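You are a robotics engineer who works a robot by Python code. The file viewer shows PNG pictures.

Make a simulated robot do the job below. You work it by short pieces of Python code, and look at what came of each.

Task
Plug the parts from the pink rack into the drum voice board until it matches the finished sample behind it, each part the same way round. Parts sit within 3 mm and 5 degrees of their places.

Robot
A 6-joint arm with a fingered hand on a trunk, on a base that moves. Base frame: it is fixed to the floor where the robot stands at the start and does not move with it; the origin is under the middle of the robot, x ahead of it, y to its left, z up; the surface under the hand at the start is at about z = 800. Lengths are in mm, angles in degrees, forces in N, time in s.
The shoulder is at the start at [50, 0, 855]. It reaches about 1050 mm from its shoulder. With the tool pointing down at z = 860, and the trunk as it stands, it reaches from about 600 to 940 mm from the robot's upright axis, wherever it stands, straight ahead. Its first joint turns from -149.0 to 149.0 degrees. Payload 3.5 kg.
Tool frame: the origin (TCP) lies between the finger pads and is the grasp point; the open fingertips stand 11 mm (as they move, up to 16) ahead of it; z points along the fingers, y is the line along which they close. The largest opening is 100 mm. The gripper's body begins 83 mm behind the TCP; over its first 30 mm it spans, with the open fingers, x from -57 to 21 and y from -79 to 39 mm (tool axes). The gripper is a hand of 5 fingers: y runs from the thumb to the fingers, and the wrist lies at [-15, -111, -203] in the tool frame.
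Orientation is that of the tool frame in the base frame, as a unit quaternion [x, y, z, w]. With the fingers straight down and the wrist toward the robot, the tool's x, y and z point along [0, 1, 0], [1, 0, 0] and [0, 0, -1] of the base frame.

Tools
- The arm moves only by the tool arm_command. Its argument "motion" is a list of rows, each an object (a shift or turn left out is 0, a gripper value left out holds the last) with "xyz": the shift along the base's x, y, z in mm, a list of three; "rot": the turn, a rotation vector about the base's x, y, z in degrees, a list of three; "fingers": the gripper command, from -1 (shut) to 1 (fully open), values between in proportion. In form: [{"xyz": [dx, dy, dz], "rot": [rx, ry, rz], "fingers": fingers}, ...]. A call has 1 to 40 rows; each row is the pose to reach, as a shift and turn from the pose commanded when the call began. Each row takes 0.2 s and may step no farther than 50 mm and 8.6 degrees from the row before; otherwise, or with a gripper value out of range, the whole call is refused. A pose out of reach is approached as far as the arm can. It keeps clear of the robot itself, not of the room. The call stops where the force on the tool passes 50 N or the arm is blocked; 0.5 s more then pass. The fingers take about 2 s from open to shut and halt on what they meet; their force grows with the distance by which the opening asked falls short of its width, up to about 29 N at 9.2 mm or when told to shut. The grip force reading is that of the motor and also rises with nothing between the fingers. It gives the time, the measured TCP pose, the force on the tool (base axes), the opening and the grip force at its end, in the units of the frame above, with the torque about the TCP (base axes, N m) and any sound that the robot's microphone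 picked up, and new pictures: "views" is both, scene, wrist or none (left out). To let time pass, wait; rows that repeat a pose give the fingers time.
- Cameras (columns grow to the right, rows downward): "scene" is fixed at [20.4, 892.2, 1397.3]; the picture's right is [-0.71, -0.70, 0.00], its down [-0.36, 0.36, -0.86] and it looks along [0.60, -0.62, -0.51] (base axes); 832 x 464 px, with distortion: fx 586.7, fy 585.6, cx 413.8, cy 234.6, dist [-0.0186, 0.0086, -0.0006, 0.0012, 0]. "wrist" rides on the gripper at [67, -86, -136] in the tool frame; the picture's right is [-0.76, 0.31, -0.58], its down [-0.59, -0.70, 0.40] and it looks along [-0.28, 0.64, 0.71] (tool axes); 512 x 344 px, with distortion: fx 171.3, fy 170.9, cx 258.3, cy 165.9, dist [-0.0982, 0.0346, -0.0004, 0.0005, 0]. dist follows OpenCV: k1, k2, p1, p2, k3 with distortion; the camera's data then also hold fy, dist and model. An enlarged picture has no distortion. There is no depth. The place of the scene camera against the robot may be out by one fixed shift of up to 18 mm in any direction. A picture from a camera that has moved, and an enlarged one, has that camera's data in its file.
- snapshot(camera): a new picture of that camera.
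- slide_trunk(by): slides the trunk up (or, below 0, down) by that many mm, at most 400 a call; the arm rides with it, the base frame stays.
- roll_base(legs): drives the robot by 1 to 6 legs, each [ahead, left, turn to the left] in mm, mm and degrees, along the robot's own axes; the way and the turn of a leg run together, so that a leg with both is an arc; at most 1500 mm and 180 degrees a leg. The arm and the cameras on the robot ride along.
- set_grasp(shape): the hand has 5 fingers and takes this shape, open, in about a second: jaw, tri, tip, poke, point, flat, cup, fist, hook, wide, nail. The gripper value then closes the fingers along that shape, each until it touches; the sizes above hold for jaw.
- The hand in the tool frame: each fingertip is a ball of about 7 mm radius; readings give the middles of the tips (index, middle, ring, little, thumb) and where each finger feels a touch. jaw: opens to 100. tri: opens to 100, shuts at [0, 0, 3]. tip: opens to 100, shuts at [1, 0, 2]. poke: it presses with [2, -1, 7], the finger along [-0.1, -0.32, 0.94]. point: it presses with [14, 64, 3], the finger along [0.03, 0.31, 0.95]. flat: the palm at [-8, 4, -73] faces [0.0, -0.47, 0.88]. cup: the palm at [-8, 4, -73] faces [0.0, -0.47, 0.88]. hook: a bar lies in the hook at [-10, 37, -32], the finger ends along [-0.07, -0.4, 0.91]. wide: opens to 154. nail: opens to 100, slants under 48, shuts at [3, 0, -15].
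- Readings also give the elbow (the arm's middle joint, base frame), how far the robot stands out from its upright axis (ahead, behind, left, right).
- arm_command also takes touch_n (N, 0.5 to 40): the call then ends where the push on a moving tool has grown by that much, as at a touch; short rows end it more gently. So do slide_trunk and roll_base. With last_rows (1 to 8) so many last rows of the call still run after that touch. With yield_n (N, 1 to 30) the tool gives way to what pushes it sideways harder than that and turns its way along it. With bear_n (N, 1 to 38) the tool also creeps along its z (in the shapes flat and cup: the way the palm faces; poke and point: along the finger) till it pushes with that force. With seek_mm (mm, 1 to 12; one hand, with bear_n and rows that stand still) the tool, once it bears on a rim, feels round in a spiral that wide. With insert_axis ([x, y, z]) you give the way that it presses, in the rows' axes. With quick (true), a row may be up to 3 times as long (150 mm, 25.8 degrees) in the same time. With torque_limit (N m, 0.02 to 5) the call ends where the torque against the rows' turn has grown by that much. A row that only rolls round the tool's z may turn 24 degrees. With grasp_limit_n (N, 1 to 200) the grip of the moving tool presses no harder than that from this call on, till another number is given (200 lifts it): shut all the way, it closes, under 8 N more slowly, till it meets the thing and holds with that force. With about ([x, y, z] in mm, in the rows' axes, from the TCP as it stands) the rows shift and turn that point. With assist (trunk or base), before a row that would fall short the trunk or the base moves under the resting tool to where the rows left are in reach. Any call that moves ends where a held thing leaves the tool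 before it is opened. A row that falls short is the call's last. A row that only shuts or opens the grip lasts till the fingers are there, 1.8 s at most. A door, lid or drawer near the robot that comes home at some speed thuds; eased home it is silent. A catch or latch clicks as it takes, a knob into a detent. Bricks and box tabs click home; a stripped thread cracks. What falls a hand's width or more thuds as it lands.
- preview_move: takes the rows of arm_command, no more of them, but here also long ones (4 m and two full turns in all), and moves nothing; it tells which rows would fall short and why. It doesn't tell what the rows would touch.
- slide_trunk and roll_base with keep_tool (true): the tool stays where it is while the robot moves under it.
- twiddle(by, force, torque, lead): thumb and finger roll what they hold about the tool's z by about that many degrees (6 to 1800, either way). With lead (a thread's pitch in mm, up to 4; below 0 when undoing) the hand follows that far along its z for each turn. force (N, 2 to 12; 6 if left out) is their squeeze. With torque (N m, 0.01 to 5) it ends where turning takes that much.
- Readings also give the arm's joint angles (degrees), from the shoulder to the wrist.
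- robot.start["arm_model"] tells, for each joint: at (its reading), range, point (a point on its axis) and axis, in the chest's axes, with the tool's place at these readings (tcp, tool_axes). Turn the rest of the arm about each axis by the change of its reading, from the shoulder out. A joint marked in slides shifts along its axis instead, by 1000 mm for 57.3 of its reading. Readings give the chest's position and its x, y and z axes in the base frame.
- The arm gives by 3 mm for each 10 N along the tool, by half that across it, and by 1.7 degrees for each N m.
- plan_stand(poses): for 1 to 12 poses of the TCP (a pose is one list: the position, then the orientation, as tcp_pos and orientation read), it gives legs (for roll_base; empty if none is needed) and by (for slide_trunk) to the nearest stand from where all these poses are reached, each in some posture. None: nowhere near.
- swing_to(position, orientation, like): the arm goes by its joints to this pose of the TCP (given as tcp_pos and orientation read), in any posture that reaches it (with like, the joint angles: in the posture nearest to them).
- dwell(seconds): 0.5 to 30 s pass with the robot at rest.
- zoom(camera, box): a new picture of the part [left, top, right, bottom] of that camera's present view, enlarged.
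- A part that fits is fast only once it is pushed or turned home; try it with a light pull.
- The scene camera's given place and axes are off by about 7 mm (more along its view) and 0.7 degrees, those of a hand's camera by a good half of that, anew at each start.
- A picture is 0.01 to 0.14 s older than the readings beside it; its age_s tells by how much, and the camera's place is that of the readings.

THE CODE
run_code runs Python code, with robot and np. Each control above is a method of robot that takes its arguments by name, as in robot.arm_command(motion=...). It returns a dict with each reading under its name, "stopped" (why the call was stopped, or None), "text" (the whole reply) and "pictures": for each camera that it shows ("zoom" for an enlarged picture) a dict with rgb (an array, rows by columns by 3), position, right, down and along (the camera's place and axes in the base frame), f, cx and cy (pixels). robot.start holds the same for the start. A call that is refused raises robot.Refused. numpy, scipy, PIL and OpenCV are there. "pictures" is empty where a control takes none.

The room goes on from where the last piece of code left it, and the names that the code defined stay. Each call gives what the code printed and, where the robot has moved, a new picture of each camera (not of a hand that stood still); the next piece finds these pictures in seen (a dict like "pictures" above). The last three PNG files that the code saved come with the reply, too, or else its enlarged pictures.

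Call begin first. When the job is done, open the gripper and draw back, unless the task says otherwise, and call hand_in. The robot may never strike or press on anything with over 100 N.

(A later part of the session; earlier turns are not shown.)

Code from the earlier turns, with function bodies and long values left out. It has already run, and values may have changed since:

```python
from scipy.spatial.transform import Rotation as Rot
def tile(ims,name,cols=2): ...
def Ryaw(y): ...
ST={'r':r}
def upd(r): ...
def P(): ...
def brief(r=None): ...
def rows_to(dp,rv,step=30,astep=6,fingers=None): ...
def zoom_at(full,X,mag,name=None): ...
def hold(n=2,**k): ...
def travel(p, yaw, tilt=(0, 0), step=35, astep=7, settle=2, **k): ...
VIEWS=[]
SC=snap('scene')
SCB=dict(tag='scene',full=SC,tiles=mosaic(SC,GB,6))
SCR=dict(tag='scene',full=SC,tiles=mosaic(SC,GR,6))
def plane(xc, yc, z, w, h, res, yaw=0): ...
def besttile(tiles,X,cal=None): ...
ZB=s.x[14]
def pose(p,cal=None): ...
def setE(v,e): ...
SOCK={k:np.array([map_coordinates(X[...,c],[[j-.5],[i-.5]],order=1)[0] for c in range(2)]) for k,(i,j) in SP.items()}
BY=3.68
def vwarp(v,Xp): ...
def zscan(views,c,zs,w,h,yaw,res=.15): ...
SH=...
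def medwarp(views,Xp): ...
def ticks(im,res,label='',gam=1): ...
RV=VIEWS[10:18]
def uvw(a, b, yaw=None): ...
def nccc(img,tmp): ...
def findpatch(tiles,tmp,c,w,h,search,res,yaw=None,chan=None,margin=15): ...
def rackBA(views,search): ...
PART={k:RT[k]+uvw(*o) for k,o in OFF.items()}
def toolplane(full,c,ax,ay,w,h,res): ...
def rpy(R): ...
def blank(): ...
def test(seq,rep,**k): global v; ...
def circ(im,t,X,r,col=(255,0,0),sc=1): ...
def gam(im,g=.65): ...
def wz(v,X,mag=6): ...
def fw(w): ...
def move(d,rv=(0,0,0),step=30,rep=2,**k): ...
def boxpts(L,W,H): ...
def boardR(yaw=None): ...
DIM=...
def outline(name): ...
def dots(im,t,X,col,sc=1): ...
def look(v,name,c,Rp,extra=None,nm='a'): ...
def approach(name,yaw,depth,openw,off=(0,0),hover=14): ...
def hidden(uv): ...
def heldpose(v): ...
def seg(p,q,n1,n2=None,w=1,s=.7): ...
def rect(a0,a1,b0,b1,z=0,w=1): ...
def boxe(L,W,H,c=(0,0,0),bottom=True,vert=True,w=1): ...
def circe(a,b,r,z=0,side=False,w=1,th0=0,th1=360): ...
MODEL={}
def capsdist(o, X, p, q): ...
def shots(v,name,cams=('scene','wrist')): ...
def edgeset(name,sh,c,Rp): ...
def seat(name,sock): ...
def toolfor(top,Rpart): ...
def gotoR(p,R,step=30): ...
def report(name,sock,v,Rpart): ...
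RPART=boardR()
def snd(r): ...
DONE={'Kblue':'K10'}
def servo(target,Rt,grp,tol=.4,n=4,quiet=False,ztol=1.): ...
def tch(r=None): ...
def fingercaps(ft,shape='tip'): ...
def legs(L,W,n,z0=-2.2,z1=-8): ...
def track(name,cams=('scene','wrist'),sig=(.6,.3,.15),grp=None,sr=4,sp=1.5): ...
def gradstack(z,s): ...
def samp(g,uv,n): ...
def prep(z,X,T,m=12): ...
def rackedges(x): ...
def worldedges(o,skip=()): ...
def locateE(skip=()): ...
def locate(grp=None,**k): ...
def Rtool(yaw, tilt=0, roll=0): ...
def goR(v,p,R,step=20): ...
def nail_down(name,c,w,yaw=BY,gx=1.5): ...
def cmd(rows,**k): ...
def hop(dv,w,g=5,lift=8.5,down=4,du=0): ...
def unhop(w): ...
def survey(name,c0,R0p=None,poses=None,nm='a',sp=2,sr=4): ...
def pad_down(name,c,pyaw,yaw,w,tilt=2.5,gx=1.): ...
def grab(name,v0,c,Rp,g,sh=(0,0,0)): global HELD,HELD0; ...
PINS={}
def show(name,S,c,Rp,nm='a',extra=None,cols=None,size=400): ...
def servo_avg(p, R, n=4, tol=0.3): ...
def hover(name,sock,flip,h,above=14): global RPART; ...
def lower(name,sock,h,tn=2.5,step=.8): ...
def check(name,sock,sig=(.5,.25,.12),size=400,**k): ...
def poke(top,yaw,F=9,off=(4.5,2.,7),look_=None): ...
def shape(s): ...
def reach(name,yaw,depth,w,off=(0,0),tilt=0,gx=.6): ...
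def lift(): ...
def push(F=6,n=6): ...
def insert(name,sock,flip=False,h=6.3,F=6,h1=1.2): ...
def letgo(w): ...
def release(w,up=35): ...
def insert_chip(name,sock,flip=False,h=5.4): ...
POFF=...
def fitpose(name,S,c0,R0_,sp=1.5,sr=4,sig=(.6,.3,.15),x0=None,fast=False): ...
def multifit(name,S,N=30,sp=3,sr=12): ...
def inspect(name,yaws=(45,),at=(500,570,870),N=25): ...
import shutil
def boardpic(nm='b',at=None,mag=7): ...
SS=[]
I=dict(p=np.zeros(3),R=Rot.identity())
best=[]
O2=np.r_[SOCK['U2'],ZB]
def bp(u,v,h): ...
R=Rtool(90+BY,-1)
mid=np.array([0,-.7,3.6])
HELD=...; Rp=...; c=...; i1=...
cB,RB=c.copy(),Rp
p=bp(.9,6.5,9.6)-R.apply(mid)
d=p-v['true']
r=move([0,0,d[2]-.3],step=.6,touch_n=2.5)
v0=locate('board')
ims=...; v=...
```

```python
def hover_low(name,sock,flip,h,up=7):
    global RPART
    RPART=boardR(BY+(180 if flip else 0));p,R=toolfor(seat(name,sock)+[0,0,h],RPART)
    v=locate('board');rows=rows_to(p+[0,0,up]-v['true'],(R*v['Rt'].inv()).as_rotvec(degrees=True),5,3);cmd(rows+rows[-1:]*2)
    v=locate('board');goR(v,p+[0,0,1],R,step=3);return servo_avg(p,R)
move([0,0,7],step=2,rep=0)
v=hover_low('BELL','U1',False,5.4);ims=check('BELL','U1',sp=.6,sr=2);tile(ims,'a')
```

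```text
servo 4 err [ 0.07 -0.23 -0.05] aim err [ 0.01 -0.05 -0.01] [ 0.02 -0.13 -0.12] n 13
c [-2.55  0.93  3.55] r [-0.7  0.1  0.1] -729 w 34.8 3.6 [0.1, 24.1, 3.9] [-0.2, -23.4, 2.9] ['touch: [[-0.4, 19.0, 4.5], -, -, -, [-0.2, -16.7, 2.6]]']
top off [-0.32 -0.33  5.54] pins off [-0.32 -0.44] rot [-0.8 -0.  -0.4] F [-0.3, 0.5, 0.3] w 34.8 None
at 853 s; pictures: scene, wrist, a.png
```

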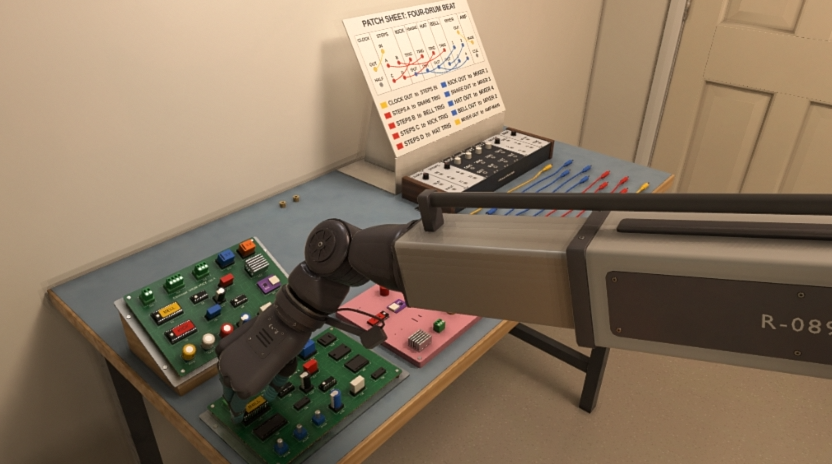

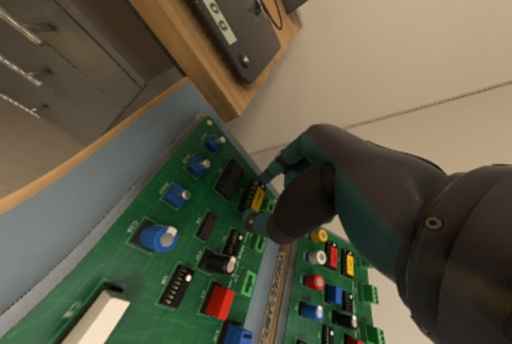

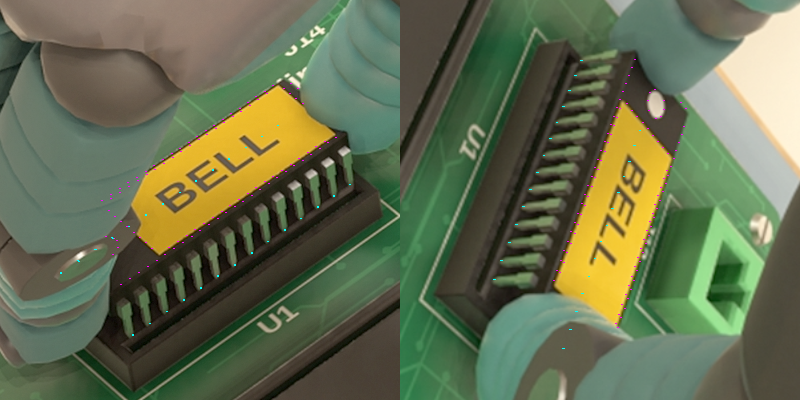

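```python
ST['aimerr']=ST['aimerr']+uvw(.2,.25)
lower('BELL','U1',1.2);ims=check('BELL','U1',sp=1,sr=3);tile(ims,'a')
c,_=heldpose(ST['v']);hh=c[2]-seat('BELL','U1')[2]
def release(w,up=35):
    r=cmd([{'fingers':fw(w)}])
    for i in range(5):
        r=hold(2);ft=r['fingertips']
        if not [t for t in tch() if t.startswith('touch')] and ft[0][1]-ft[4][1]-15>w-3.5: break
    else:
        print('still touching',tch(),r['wrist_force'],ft[0],ft[4])
        if r['gripper_force']>.6 or np.linalg.norm(r['wrist_force'])>3: raise RuntimeError('not free')
    print('open',i,r['wrist_force'],r['gripper_width'])
    r=move([0,0,12],step=2,rep=0,touch_n=4)
    if r['stopped']: raise RuntimeError(r['stopped'])
    move([0,0,up-12],rep=0)
if hh<2.2:
    release(41,48);gotoR(P(),Ryaw(90+BY));shape('poke')
    h,im=poke(seat('BELL','U1'),90+BY,off=POFF)
    tile([gam(im,.75),gam(zoom_at(SC,seat('BELL','U1'),10)['rgb'][30:430,216:616],.75)],'b')
```

```text
lower -4.34 [0.0, -0.1, 0.6] stopped in row 6: th ['touch: [[-0.1, 18.5, 4.1], -, -, -, [-0.2, -17.9, 2.9]]']
c [-2.67  1.04  3.54] r [-0.9  0.1  0.3] -722 w 34.7 4.0 [0.1, 24.1, 3.9] [-0.2, -23.4, 2.9] ['touch: [[-0.1, 18.5, 4.1], -, -, -, [-0.2, -17.9, 2.9]]']
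top off [-0.32 -0.31  2.98] pins off [-0.33 -0.44] rot [-1.   0.1 -0.3] F [0.0, -0.1, 0.6] w 34.7 stopped in row 6: the force on the tool changed by as much as was asked; the commanded pose now lies on the row's line, as far along as the tool got
at 855 s; pictures: scene, wrist, a.png
```

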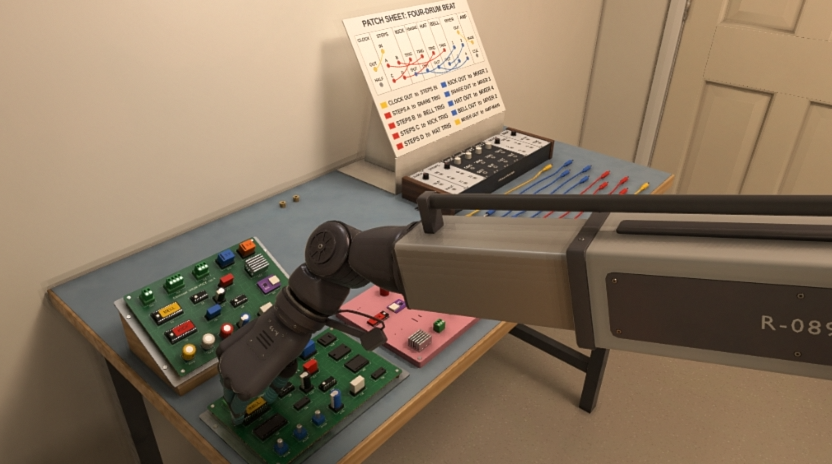

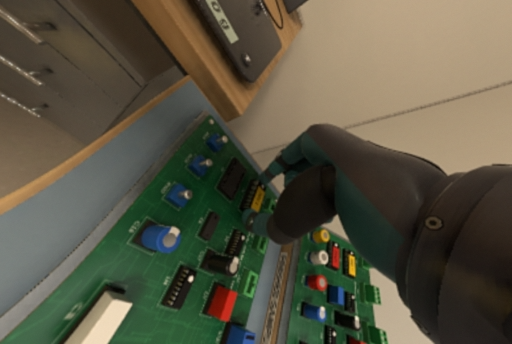

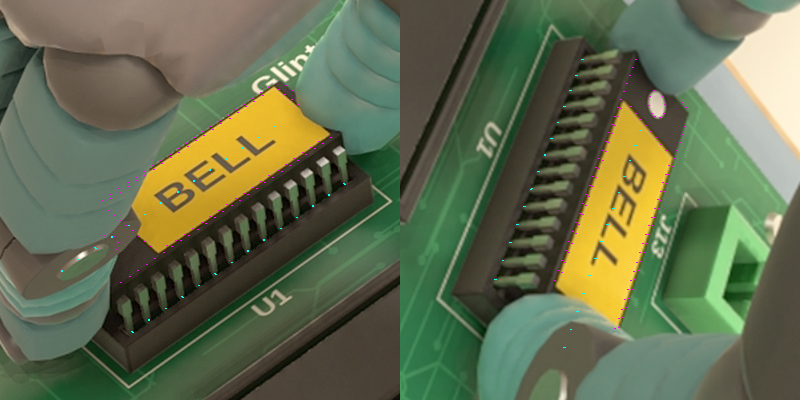

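```python
d=uvw(.35,.5);r=cmd([{'xyz':(d+[0,0,z]).tolist()} for z in (0,-.6,-1.2,-1.8,-2,-2)],touch_n=6);print(brief()[:130],tch())
ims=check('BELL','U1',sp=1,sr=3);tile(ims,'a')
c,_=heldpose(ST['v']);hh=c[2]-seat('BELL','U1')[2]
if hh<2.:
    release(41,48);gotoR(P(),Ryaw(90+BY));shape('poke')
    h,im=poke(seat('BELL','U1'),90+BY,off=POFF)
    tile([gam(im,.75),gam(zoom_at(SC,seat('BELL','U1'),10)['rgb'][30:430,216:616],.75)],'b')
```

```text
t=855.9 p=[525.3, 643.9, 826.7] rpy=[-19.71, -0.45, 92.75] F=[0.0, -0.5, 2.2] w=34.4 gf=3.6 stop=None ['touch: [[0.6, 18.7, 4.1], -, -, -, [1.2, -19.7, 5.5]]']
c [-2.51  1.12  3.67] r [-3.7  0.3  0.7] -728 w 34.4 3.6 [0.1, 24.1, 3.9] [-0.2, -23.4, 2.9] ['touch: [[0.6, 18.7, 4.1], -, -, -, [1.2, -19.7, 5.5]]']
top off [0.09 0.42 1.99] pins off [ 0.07 -0.09] rot [-3.8  0.2  0.2] F [0.0, -0.5, 2.2] w 34.4 None
still touching ['touch: [[-1.1, 19.2, 3.9], -, -, -, [3.9, -29.1, 12.3]]'] [0.3, 1.7, 4.2] [0.1, 23.6, 3.5] [0.5, -26.0, 3.8]
Traceback (most recent call last):
  File "code79", line 6, in <module>
    release(41,48);gotoR(P(),Ryaw(90+BY));shape('poke')
    ~~~~~~~^^^^^^^
  File "code78", line 12, in release
    if r['gripper_force']>.6 or np.linalg.norm(r['wrist_force'])>3: raise RuntimeError('not free')
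                                                                    ^^^^^^^^^^^^^^^^^^^^^^^^^^^^^^
RuntimeError: not free
at 861 s; pictures: scene, wrist, a.png
```

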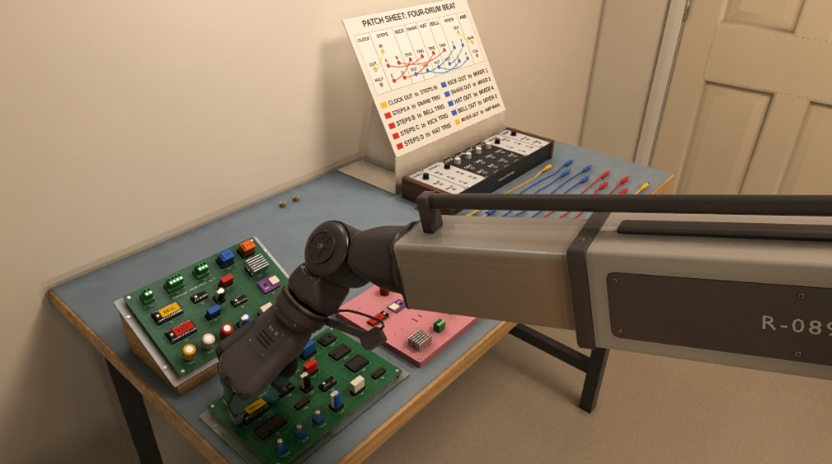

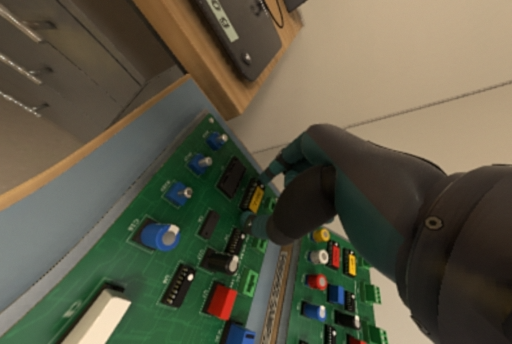

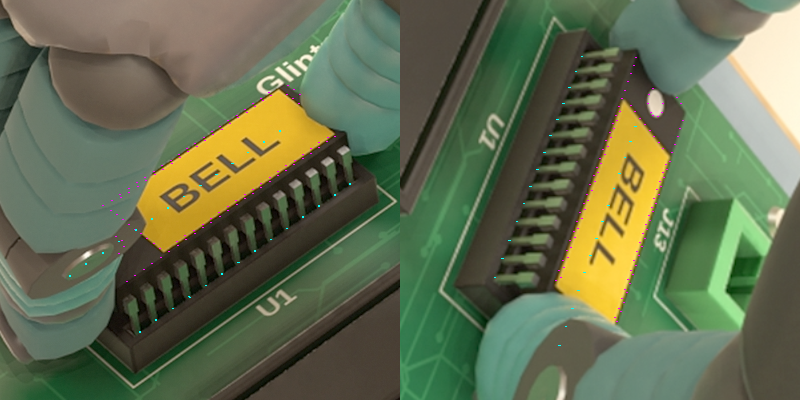

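```python
r=move([0,0,1.6]);print(brief()[:130],tch(),r['fingertips'][0],r['fingertips'][4])
release(44,48);gotoR(P(),Ryaw(90+BY));shape('poke')
im0=zoom_at(SC,seat('BELL','U1'),10)['rgb'][30:430,216:616]
travel((560,560,875),60);v=locate('board')
SS=[dict(z=wz(v,seat('BELL','U1'),7),**I),dict(z=zoom_at(SC,seat('BELL','U1'),10),**I)]
c,Rp,x,fn=fitpose('BELL',SS,seat('BELL','U1'),boardR(),2,6,(.8,.4,.15));print(boardR().inv().apply(x[:3]),x[3:]);show('BELL',SS,c,Rp);
```

```text
t=862.1 p=[525.1, 643.6, 826.9] rpy=[-19.71, -0.49, 92.53] F=[0.4, 1.2, 0.8] w=40.1 gf=0.1 stop=None ['touch: [[0.2, 19.3, 4.1], -, -, -, -]'] [0.4, 25.2, 3.3] [0.3, -26.8, 3.7]
still touching [] [-0.4, 0.4, 0.8] [1.2, 26.4, 3.7] [-0.1, -27.5, 3.2]
open 4 [-0.4, 0.4, 0.8] 40.5
[0.226 0.182 0.068] [-1.609  0.618  0.518]
at 873 s; pictures: scene, wrist, a.png
```

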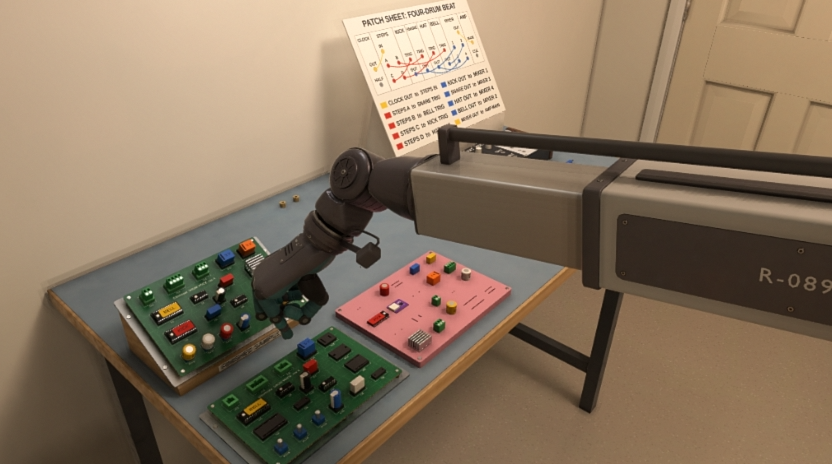

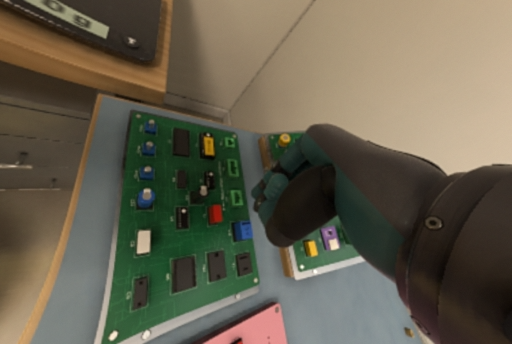

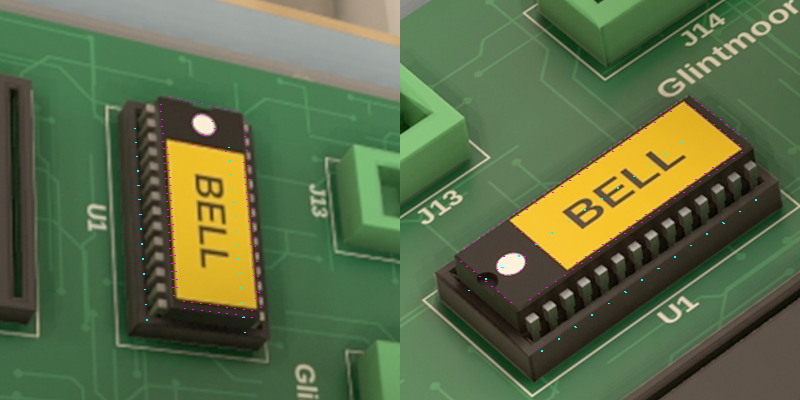

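```python
h,im=poke(seat('BELL','U1'),90+BY,off=POFF)
if h: DONE['BELL']='U1'
cW=PART['DAC']+uvw(-8,0)
zs=np.arange(815,821,.2);sc=zscan(RV+[SCR],cW,zs,13.5,13.5,BY);print(zs[sc.argmax()],sc.max())
ims=[ticks(medwarp(RV+[SCR],plane(*PART['DAC'][:2],z,42,30,.08,BY)),.08,str(round(z,1)),.8) for z in (813,zs[sc.argmax()])]
z=zoom_at(SC,PART['DAC'],14);im2=gam(z['rgb'],.8).copy();tile(ims+[im2[:,150:675]],'a',3)
```

```text
touch [-0.5, 0.5, 0.2] ['touch: [[5.9, 4.5, 8.6], -, -, -, -]']
pressed [2.03, 1.65, 9.47] ['touch: [[5.2, 5.0, 8.0], -, -, -, -]'] ['heard: snap'] dz 0.46
816.6000000000004 0.9790772
at 882 s; pictures: scene, wrist, a.png
```

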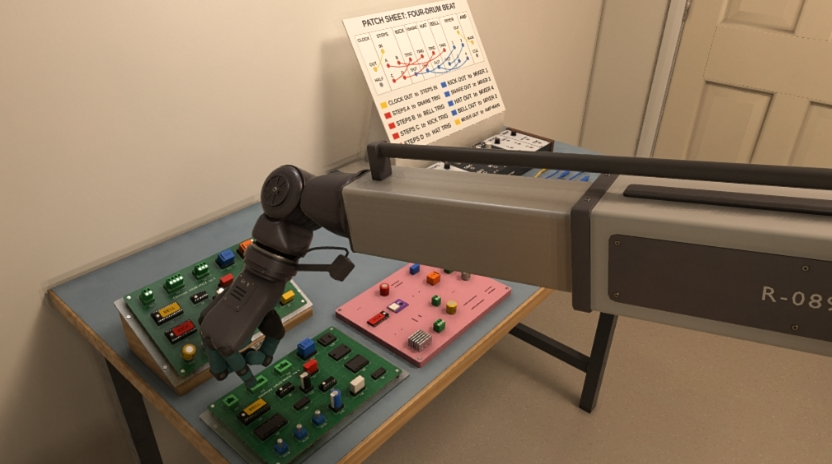

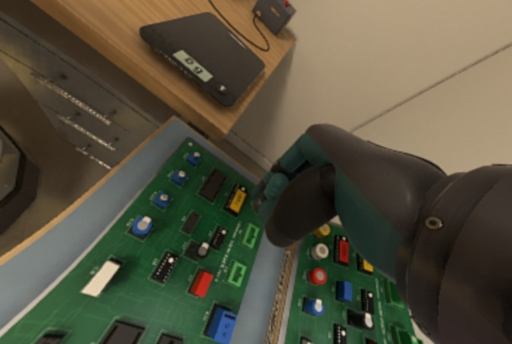

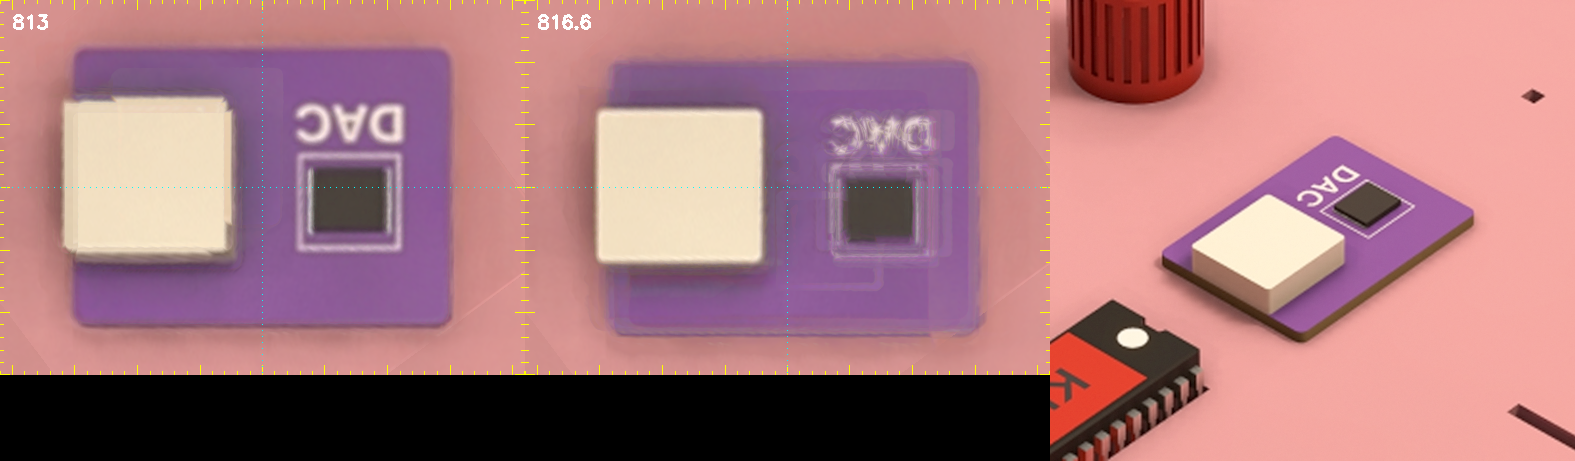

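```python
MODEL['DAC']=boxe(29.9,21.9,1.5,vert=False,bottom=True)+boxe(13.1,12.2,3.6,c=(-8.5,0,3.6))+rect(2.9,11.1,-5,2.7,w=.7)
DIM['DAC']=(30,22,1.6)
MODEL['pot']=boxe(12,12,6,bottom=False,vert=False);DIM['pot']=(12,12,7)
SS=[dict(z=besttile(v_['tiles'],np.r_[SOCK['RV20'],ZB+7])[0],**I) for v_ in [VIEWS[0],VIEWS[2],VIEWS[3],VIEWS[4],VIEWS[5],SCB]]
for z0 in (6,8): print(fitpose('pot',SS,np.r_[SOCK['RV20'],ZB+z0],boardR(),3,.5,(.6,.3,.15))[0]-np.r_[SOCK['RV20'],ZB])
v0=reach('Rknob',45+BY,6,20,gx=.5)
look(v0,'Rknob',PART['Rknob'],boardR(),nm='b')
grab('Rknob',v0,PART['Rknob'],boardR(),5)
r=move([0,0,14],step=1.4,rep=1,touch_n=6);print(brief()[:140],tch());assert tch() and not r['stopped']
move([0,0,876-P()[2]],step=8,rep=0)
S=inspect('Rknob',(70,20),at=(500,560,878),N=14)
```

```text
[ 0.008 -0.112  6.882]
[ 0.01  -0.118  6.912]
servo 1 err [-0.29  0.09  0.34] [-0.2  -0.24 -0.08] n 20 0.062
at grip [ 0.32  0.24 -0.22] None [] 24.4 [11.5, 76.4, 0.0, 12.2, 36.4, -61.6, -73.1]
t=893.8 p=[598.5, 352.4, 826.4] rpy=[0.43, 0.16, 48.89] F=[-0.5, 0.8, -0.1] w=11.8 gf=4.9 stop=None ['touch: [[-0.1, 11.5, 2.5], -, -, -, [0.0, -4.7, 2.0]]'] [1.2, 16.1, 2.9] [0.0, -11.5, 2.6]
t=896.4 p=[598.3, 351.5, 838.7] rpy=[0.43, 0.16, 48.89] F=[0.5, 0.5, -0.3] w=11.7 gf=5.4 stop=None ['touch: [[-0.4, 11.0, 2.3], -, -, -, [0.5, -5.9, 1.8]]']
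5.5 ['touch: [[0.2, 10.7, 1.4], -, -, -, [-0.3, -6.1, 2.7]]']
5.3 ['touch: [[0.0, 9.5, 2.2], -, -, -, [0.0, -6.2, 3.5]]']
best [-1147, -1146, -1144, -1144, -1143]
held c [ 0.05  2.35 -2.67] (was [ 0.19 -0.44 -2.58] ) r [-0.1  0.6 -0.9] tool axes [-0.3  0.5  0.9] -985
at 904 s; pictures: scene, wrist, b.png, a.png
```

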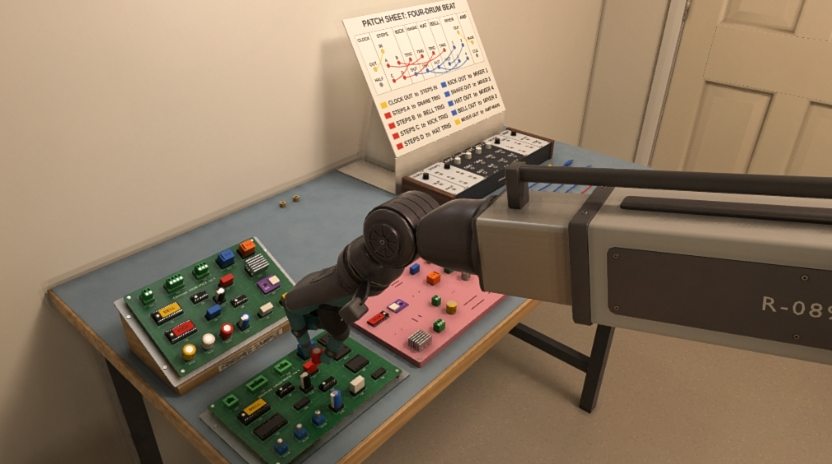

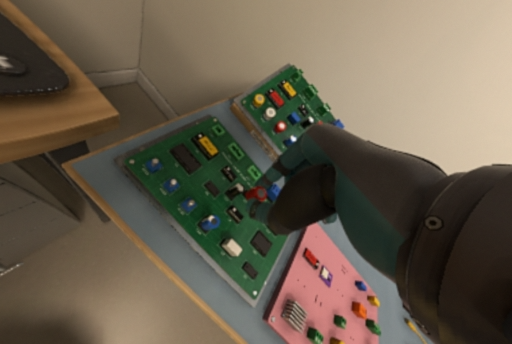

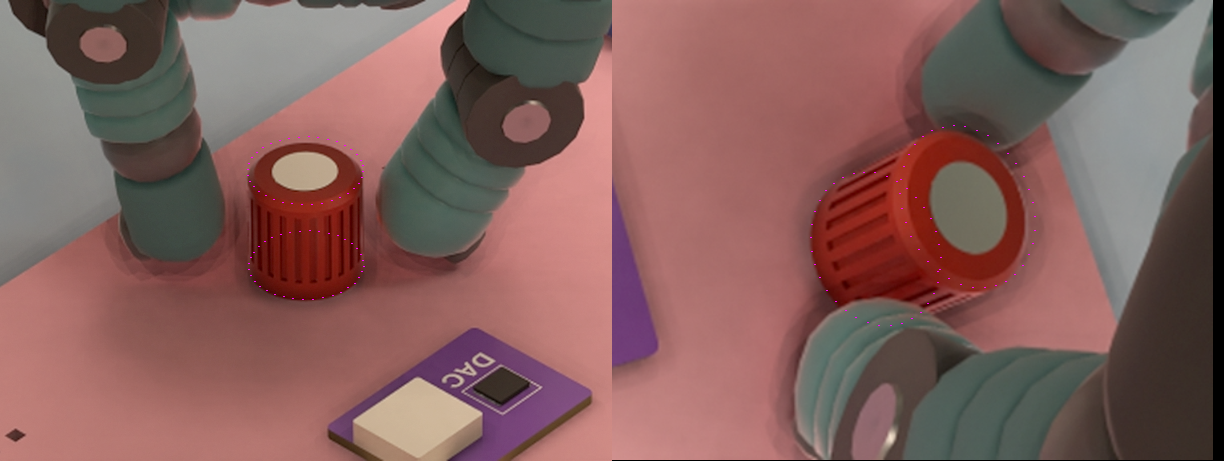

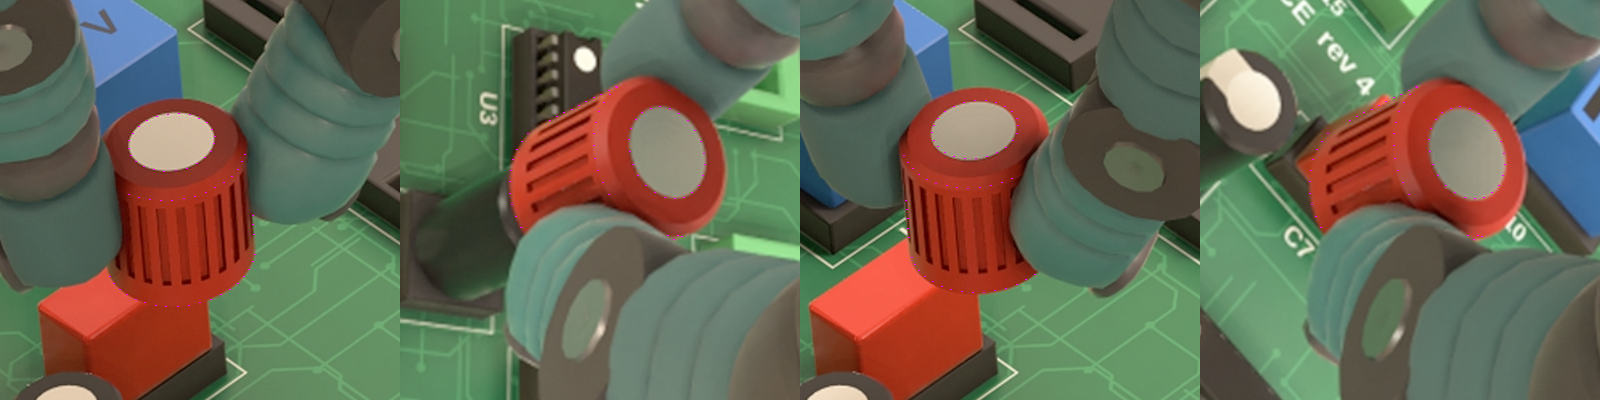

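```python
for k in ('RV18','RV19','RV20'): SH[k]=7.
def insert_knob(name,sock):
    v=hover(name,sock,45+BY,11.3);c0,R0h=HELD['c'].copy(),HELD['R']
    ims=check(name,sock,sp=.4,sr=1.5)
    if np.linalg.norm(HELD['c']-c0)>.8 or not tch(): tile(ims,'a');raise RuntimeError('shifted')
    HELD['c'],HELD['R']=c0,R0h
    lower(name,sock,1.2,tn=3.5);heard=[t for t in tch() if 'heard' in t];ims+=check(name,sock,sp=1,sr=3)
    c,_=heldpose(ST['v']);hh=c[2]-seat(name,sock)[2];tile(ims,'a',4)
    if hh>2.4: print('NOT IN',hh);return False
    hd,f=push(6,4);heard+=hd;ST['f']=f;return heard
h=insert_knob('Rknob','RV20');print(h)
```

```text
servo 3 err [-0.16  0.46 -0.15] aim err [-0.04  0.12 -0.04] [ 0.01 -0.3  -0.09] n 9
c [ 0.15  1.91 -3.01] r [ 0.1  0.7 -1.2] -530 w 10.5 4.8 [1.0, 14.8, 2.8] [0.0, -11.5, 2.6] ['touch: [[1.0, 10.1, 2.4], -, -, -, [-0.1, -5.6, 2.9]]']
top off [ 0.72 -0.24 11.79] pins off [ 0.69 -0.25] rot [-0.   0.1 -0.2] F [-0.4, 0.5, -1.9] w 10.5 None
lower -10.24 [-0.3, 0.4, -0.4]  ['touch: [[1.6, 9.3, 2.0], -, -, -, [-0.6, -6.0, 1.7]]']
c [ 0.2   2.1  -3.25] r [-0.2  0.8 -0.3] -520 w 10.1 4.7 [1.0, 14.8, 2.8] [1.9, -10.8, 2.3] ['touch: [[1.6, 9.3, 2.0], -, -, -, [-0.6, -6.0, 1.7]]']
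top off [0.08 0.05 2.56] pins off [ 0.   -0.06] rot [-0.3  0.2  0.6] F [-0.3, 0.4, -0.4] w 10.1 None
NOT IN 2.5582082218160167
False
at 914 s; pictures: scene, wrist, a.png
```

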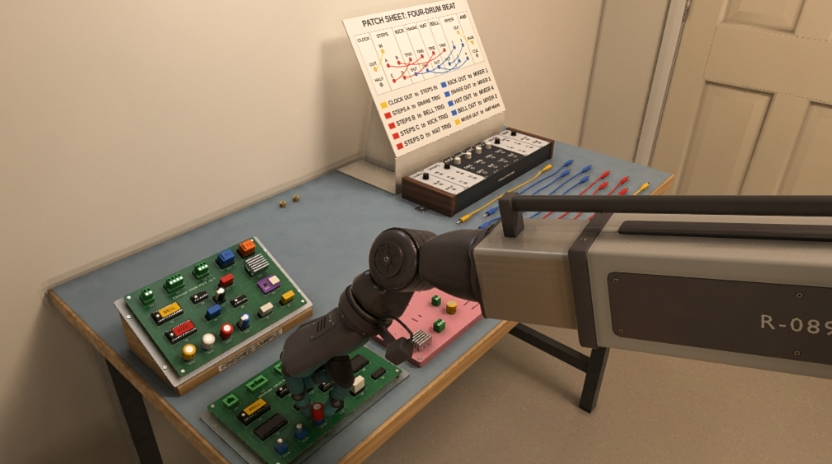

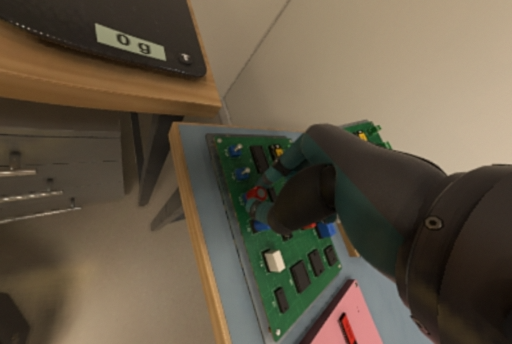

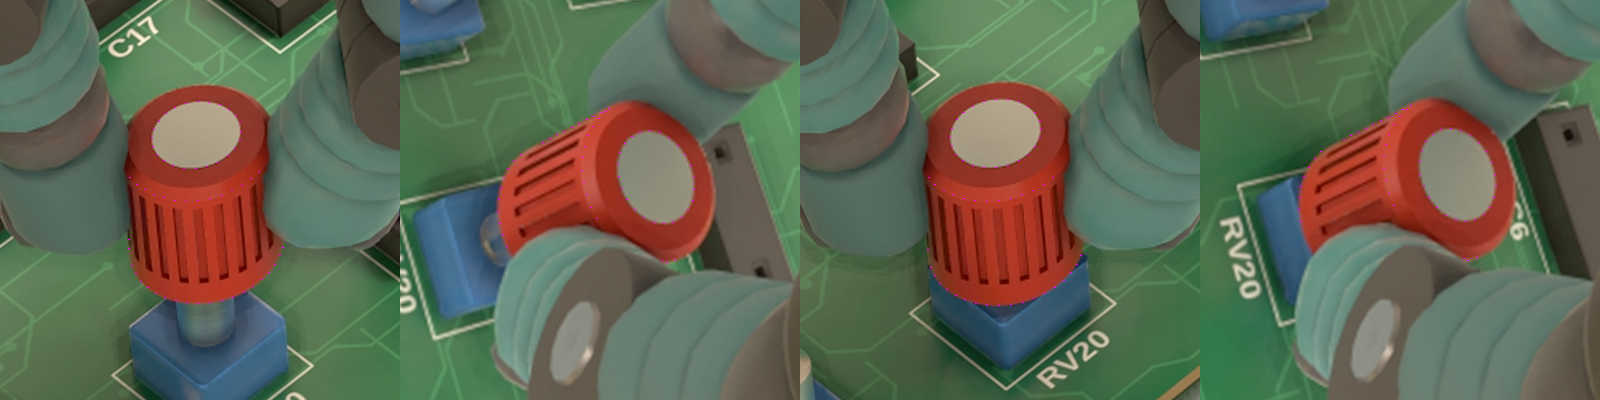

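```python
hd,f=push(6,6);ST['f']=f;ims=check('Rknob','RV20',sp=2,sr=2);tile(ims,'a')
if hd: letgo(26);DONE['Rknob']='RV20'
```

```text
push 4 [-0.12, -0.56, 3.7] ['heard: snap']
c [ 0.17  1.93 -4.49] r [-0.4  1.   0.2] -520 w 9.8 4.8 [1.4, 13.5, 3.1] [1.9, -10.8, 2.3] ['touch: [[1.3, 9.4, 1.9], -, -, -, [-0.2, -6.2, 1.5]]']
top off [0.05 0.11 0.04] pins off [-0.08 -0.06] rot [-0.5  0.4  1.1] F [-0.4, 0.5, 4.4] w 9.8 None
open 0 [0.5, 0.0, -0.4] 23.6
at 922 s; pictures: scene, wrist, a.png
```

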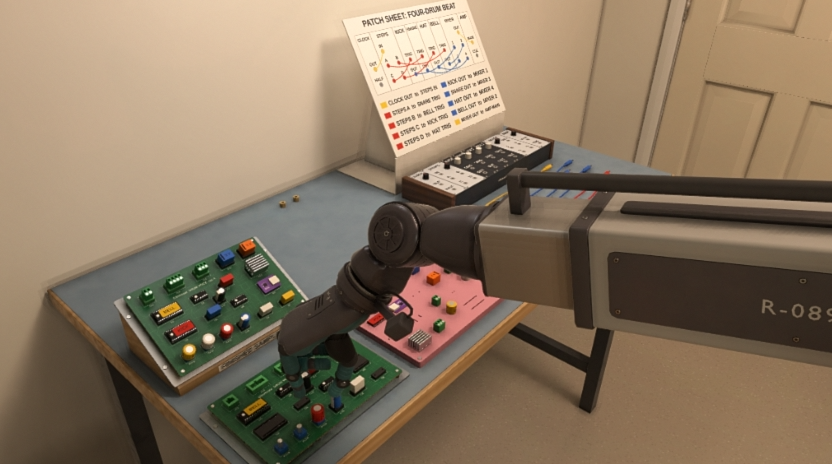

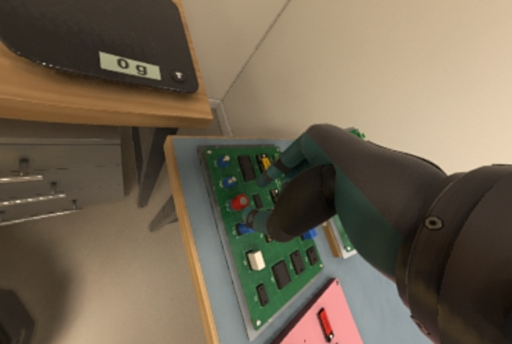

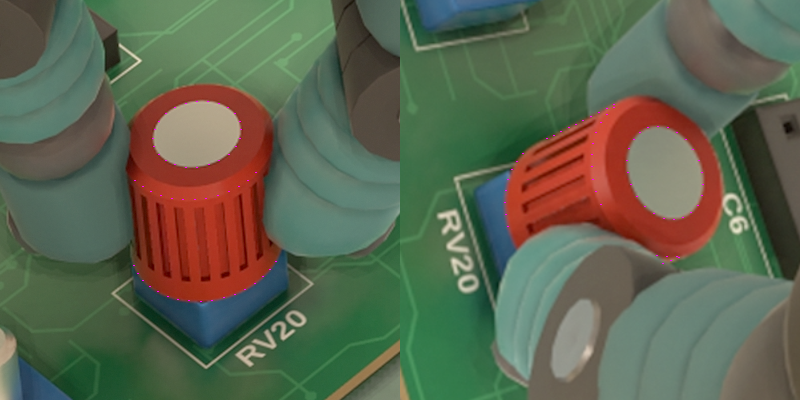

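```python
def insert_knob(name,sock):
    v=hover(name,sock,45+BY,11.3);c0,R0h=HELD['c'].copy(),HELD['R']
    ims=check(name,sock,sp=.4,sr=1.5)
    if np.linalg.norm(HELD['c']-c0)>.9 or not tch(): tile(ims,'a');raise RuntimeError('shifted')
    lower(name,sock,1.5,tn=3.5);heard=[t for t in tch() if 'heard' in t];ims+=check(name,sock,sp=1,sr=3)
    c,_=heldpose(ST['v']);hh=c[2]-seat(name,sock)[2];tile(ims,'a',4)
    if hh>4: print('NOT IN',hh);return False
    hd,f=push(6,6);heard+=hd;ST['f']=f;return heard
def do_knob(name,sock):
    v0=reach(name,45+BY,6,20,gx=.5)
    grab(name,v0,PART[name],boardR(),5)
    r=move([0,0,14],step=1.4,rep=1,touch_n=6);print(brief()[:140],tch());assert tch() and not r['stopped']
    move([0,0,876-P()[2]],step=8,rep=0)
    S=inspect(name,(70,20),at=(500,590,878),N=14);shutil.copy('a.png','b.png')
    h=insert_knob(name,sock);print(h)
    if h: letgo(26);DONE[name]=sock
do_knob('Wknob','RV19')
```

```text
servo 3 err [ 0.55 -0.56  0.3 ] [ 0.24  0.34 -0.08] n 6 0.07
at grip [ 1.1  -1.23 -0.35] None [] 25.4 [23.9, 75.8, 0.0, 10.7, 38.1, -67.9, -84.4]
again [-0.09  0.42 -0.24]
t=934.7 p=[533.0, 222.7, 824.6] rpy=[0.0, 0.0, 48.89] F=[0.5, -1.0, -1.1] w=12.5 gf=5.1 stop=None ['touch: [[1.5, 10.2, 2.2], -, -, -, [1.0, -5.2, 3.1]]'] [0.8, 14.9, 3.3] [-0.4, -11.0, 2.2]
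t=937.1 p=[533.2, 221.5, 838.8] rpy=[0.0, 0.0, 48.89] F=[0.3, -0.1, -0.4] w=12.2 gf=2.9 stop=None ['touch: [[1.8, 10.2, 2.1], -, -, -, [1.6, -5.8, 2.4]]']
3.0 ['touch: [[0.7, 10.2, 1.0], -, -, -, [2.2, -5.2, 2.3]]']
2.7 ['touch: [[1.3, 11.0, 2.1], -, -, -, [1.4, -4.5, 1.8]]']
best [-899, -896, -895, -894, -893]
held c [ 1.47  2.55 -3.16] (was [ 0.58 -0.62 -2.56] ) r [ 0.5  2.4 -1.8] tool axes [-2.1  1.3  1.8] -747
servo 2 err [-0.02 -0.02 -0.3 ] aim err [-0.01 -0.01 -0.1 ] [-0.36  0.13  0.37] n 9
c [ 1.7   3.05 -2.81] r [ 1.4  2.5 -1.7] -365 w 11.9 3.1 [0.8, 14.9, 3.3] [0.2, -10.7, 3.1] ['touch: [[1.5, 11.0, 2.6], -, -, -, [2.0, -5.2, 3.1]]']
top off [-0.5   0.23 11.25] pins off [-0.64  0.58] rot [ 1.1  0.4 -0.3] F [0.5, 0.3, 0.1] w 11.9 None
lower -9.75 [-0.7, -1.1, -0.2]  ['touch: [[1.0, 11.0, 2.4], -, -, -, [2.7, -5.5, 3.2]]']
c [ 2.2   3.   -3.26] r [ 2.5 -1.2 -1.3] -421 w 11.1 3.4 [0.8, 14.9, 3.3] [0.3, -12.0, 3.3] ['touch: [[1.0, 11.0, 2.4], -, -, -, [2.7, -5.5, 3.2]]']
top off [-0.86 -0.35  1.58] pins off [0.27 0.31] rot [ 2.  -3.4  0.2] F [-0.7, -1.1, -0.2] w 11.1 None
push 4 [-0.17, -1.98, 3.51] ['heard: snap']
['heard: snap']
open 0 [-0.7, -0.4, -0.9] 24.7
at 963 s; pictures: scene, wrist, b.png, a.png
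```

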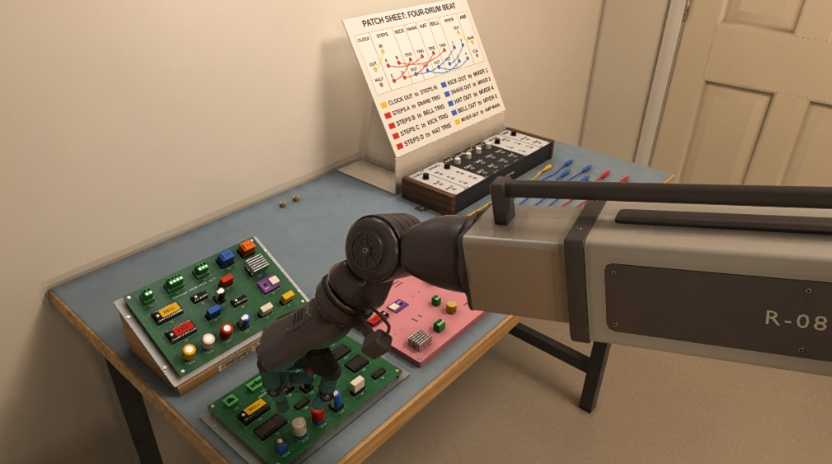

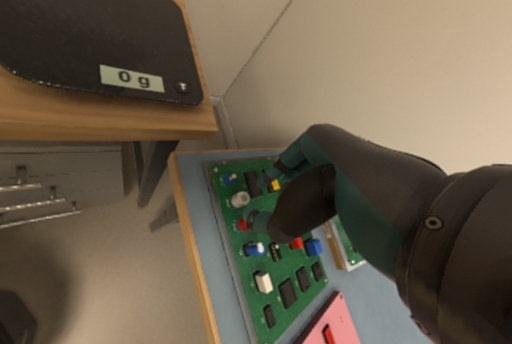

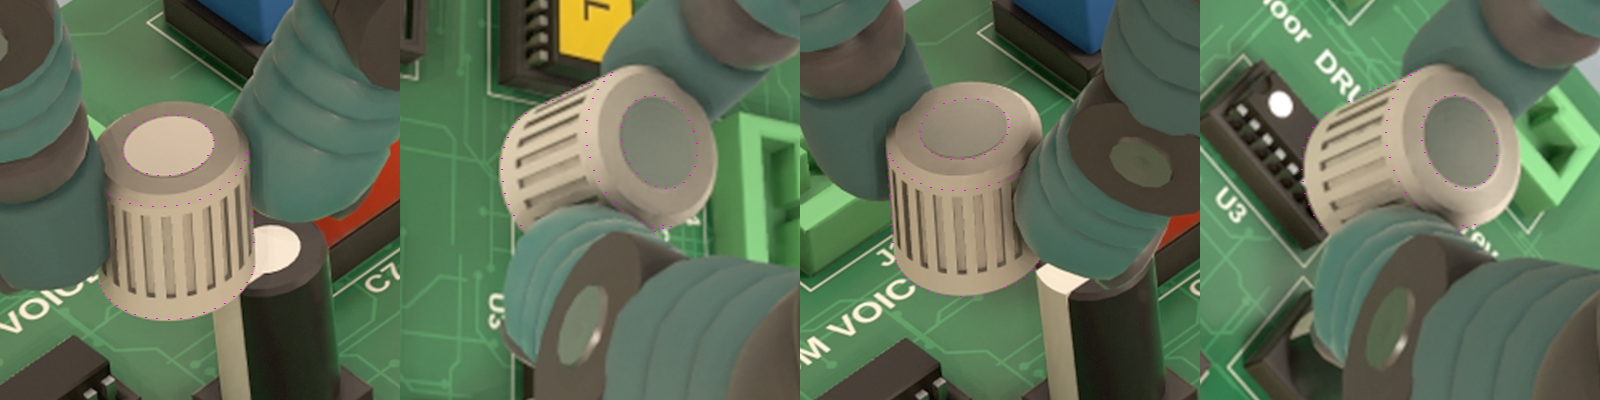

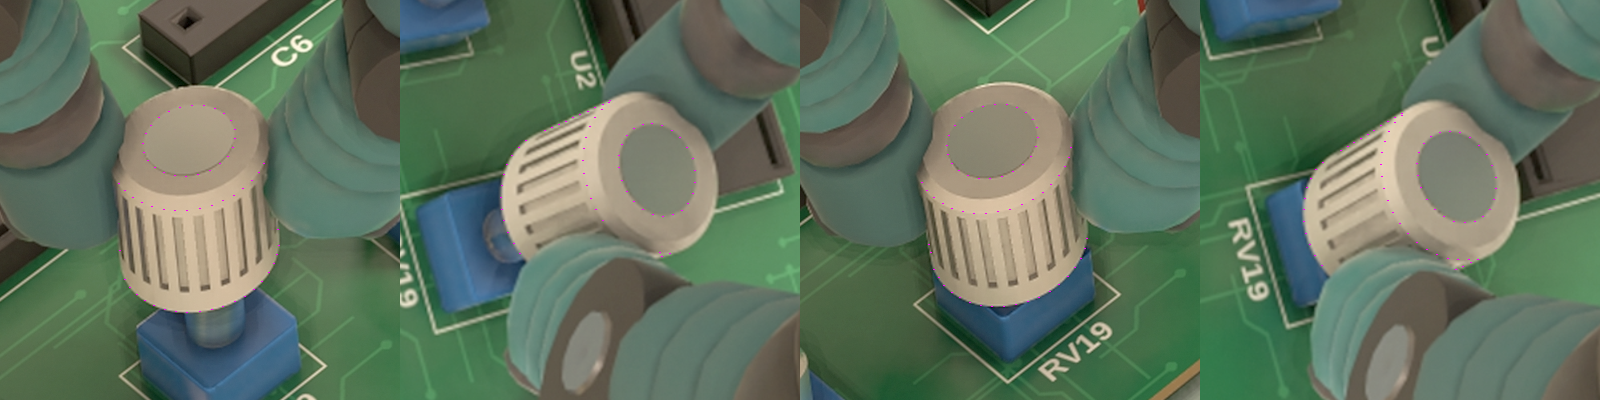

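```python
do_knob('Yknob','RV18')
```

```text
servo 1 err [-0.39  0.2  -0.69] [-0.1  -0.45 -0.04] n 9 0.082
at grip [-0.65 -0.65 -1.37] None [] 20.1 [17.7, 74.5, 0.0, 7.0, 37.9, -63.7, -79.7]
t=973.9 p=[489.8, 308.4, 826.7] rpy=[0.58, 0.09, 48.93] F=[0.1, -0.4, -0.7] w=11.6 gf=5.1 stop=None ['touch: [[0.9, 9.3, 3.0], -, -, -, [0.9, -4.9, 2.4]]'] [1.4, 15.0, 3.0] [0.1, -11.2, 3.1]
t=976.3 p=[490.4, 309.2, 840.5] rpy=[0.58, 0.09, 48.93] F=[0.1, -0.3, -1.4] w=11.6 gf=5.3 stop=None ['touch: [[1.9, 11.3, 2.6], -, -, -, [1.0, -4.9, 3.1]]']
5.2 ['touch: [[1.8, 11.2, 3.2], -, -, -, [0.6, -4.8, 2.6]]']
5.0 ['touch: [[1.8, 11.6, 2.8], -, -, -, [1.1, -5.0, 2.6]]']
best [-1156, -1153, -1151, -1150, -1150]
held c [ 2.09  3.03 -0.64] (was [ 1.17  0.44 -1.43] ) r [-1.3 -0.7  4.4] tool axes [ 1.4  0.4 -4.4] -1018
servo 1 err [ 0.27 -0.02 -0.  ] aim err [ 0.14 -0.01 -0.  ] [-0.32  0.05  0.05] n 10
c [ 2.14  2.98 -0.52] r [-1.6 -0.6  5. ] -500 w 11.6 5.5 [1.4, 15.0, 3.0] [0.1, -11.2, 3.1] ['touch: [[2.0, 11.1, 3.2], -, -, -, [0.8, -5.3, 2.8]]']
top off [-0.03 -0.34 11.2 ] pins off [-0.15 -0.42] rot [-0.2  0.3  0.6] F [0.0, 0.1, 0.2] w 11.6 None
lower -9.7 [0.3, -0.7, -0.1]  ['touch: [[2.0, 10.9, 3.3], -, -, -, [1.1, -5.2, 3.1]]']
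c [ 2.31  3.4  -0.51] r [-0.1 -2.9  4.4] -498 w 12.1 5.3 [0.9, 16.1, 2.9] [0.2, -9.8, 1.8] ['touch: [[2.0, 10.9, 3.3], -, -, -, [1.1, -5.2, 3.1]]']
top off [-0.28 -0.47  2.52] pins off [ 0.32 -0.02] rot [ 1.4 -1.8 -0.1] F [0.3, -0.7, -0.1] w 12.1 None
push 4 [0.65, -0.59, 4.46] ['heard: snap']
['heard: snap']
open 0 [1.2, 0.1, 0.5] 25.0
at 1000 s; pictures: scene, wrist, b.png, a.png
```

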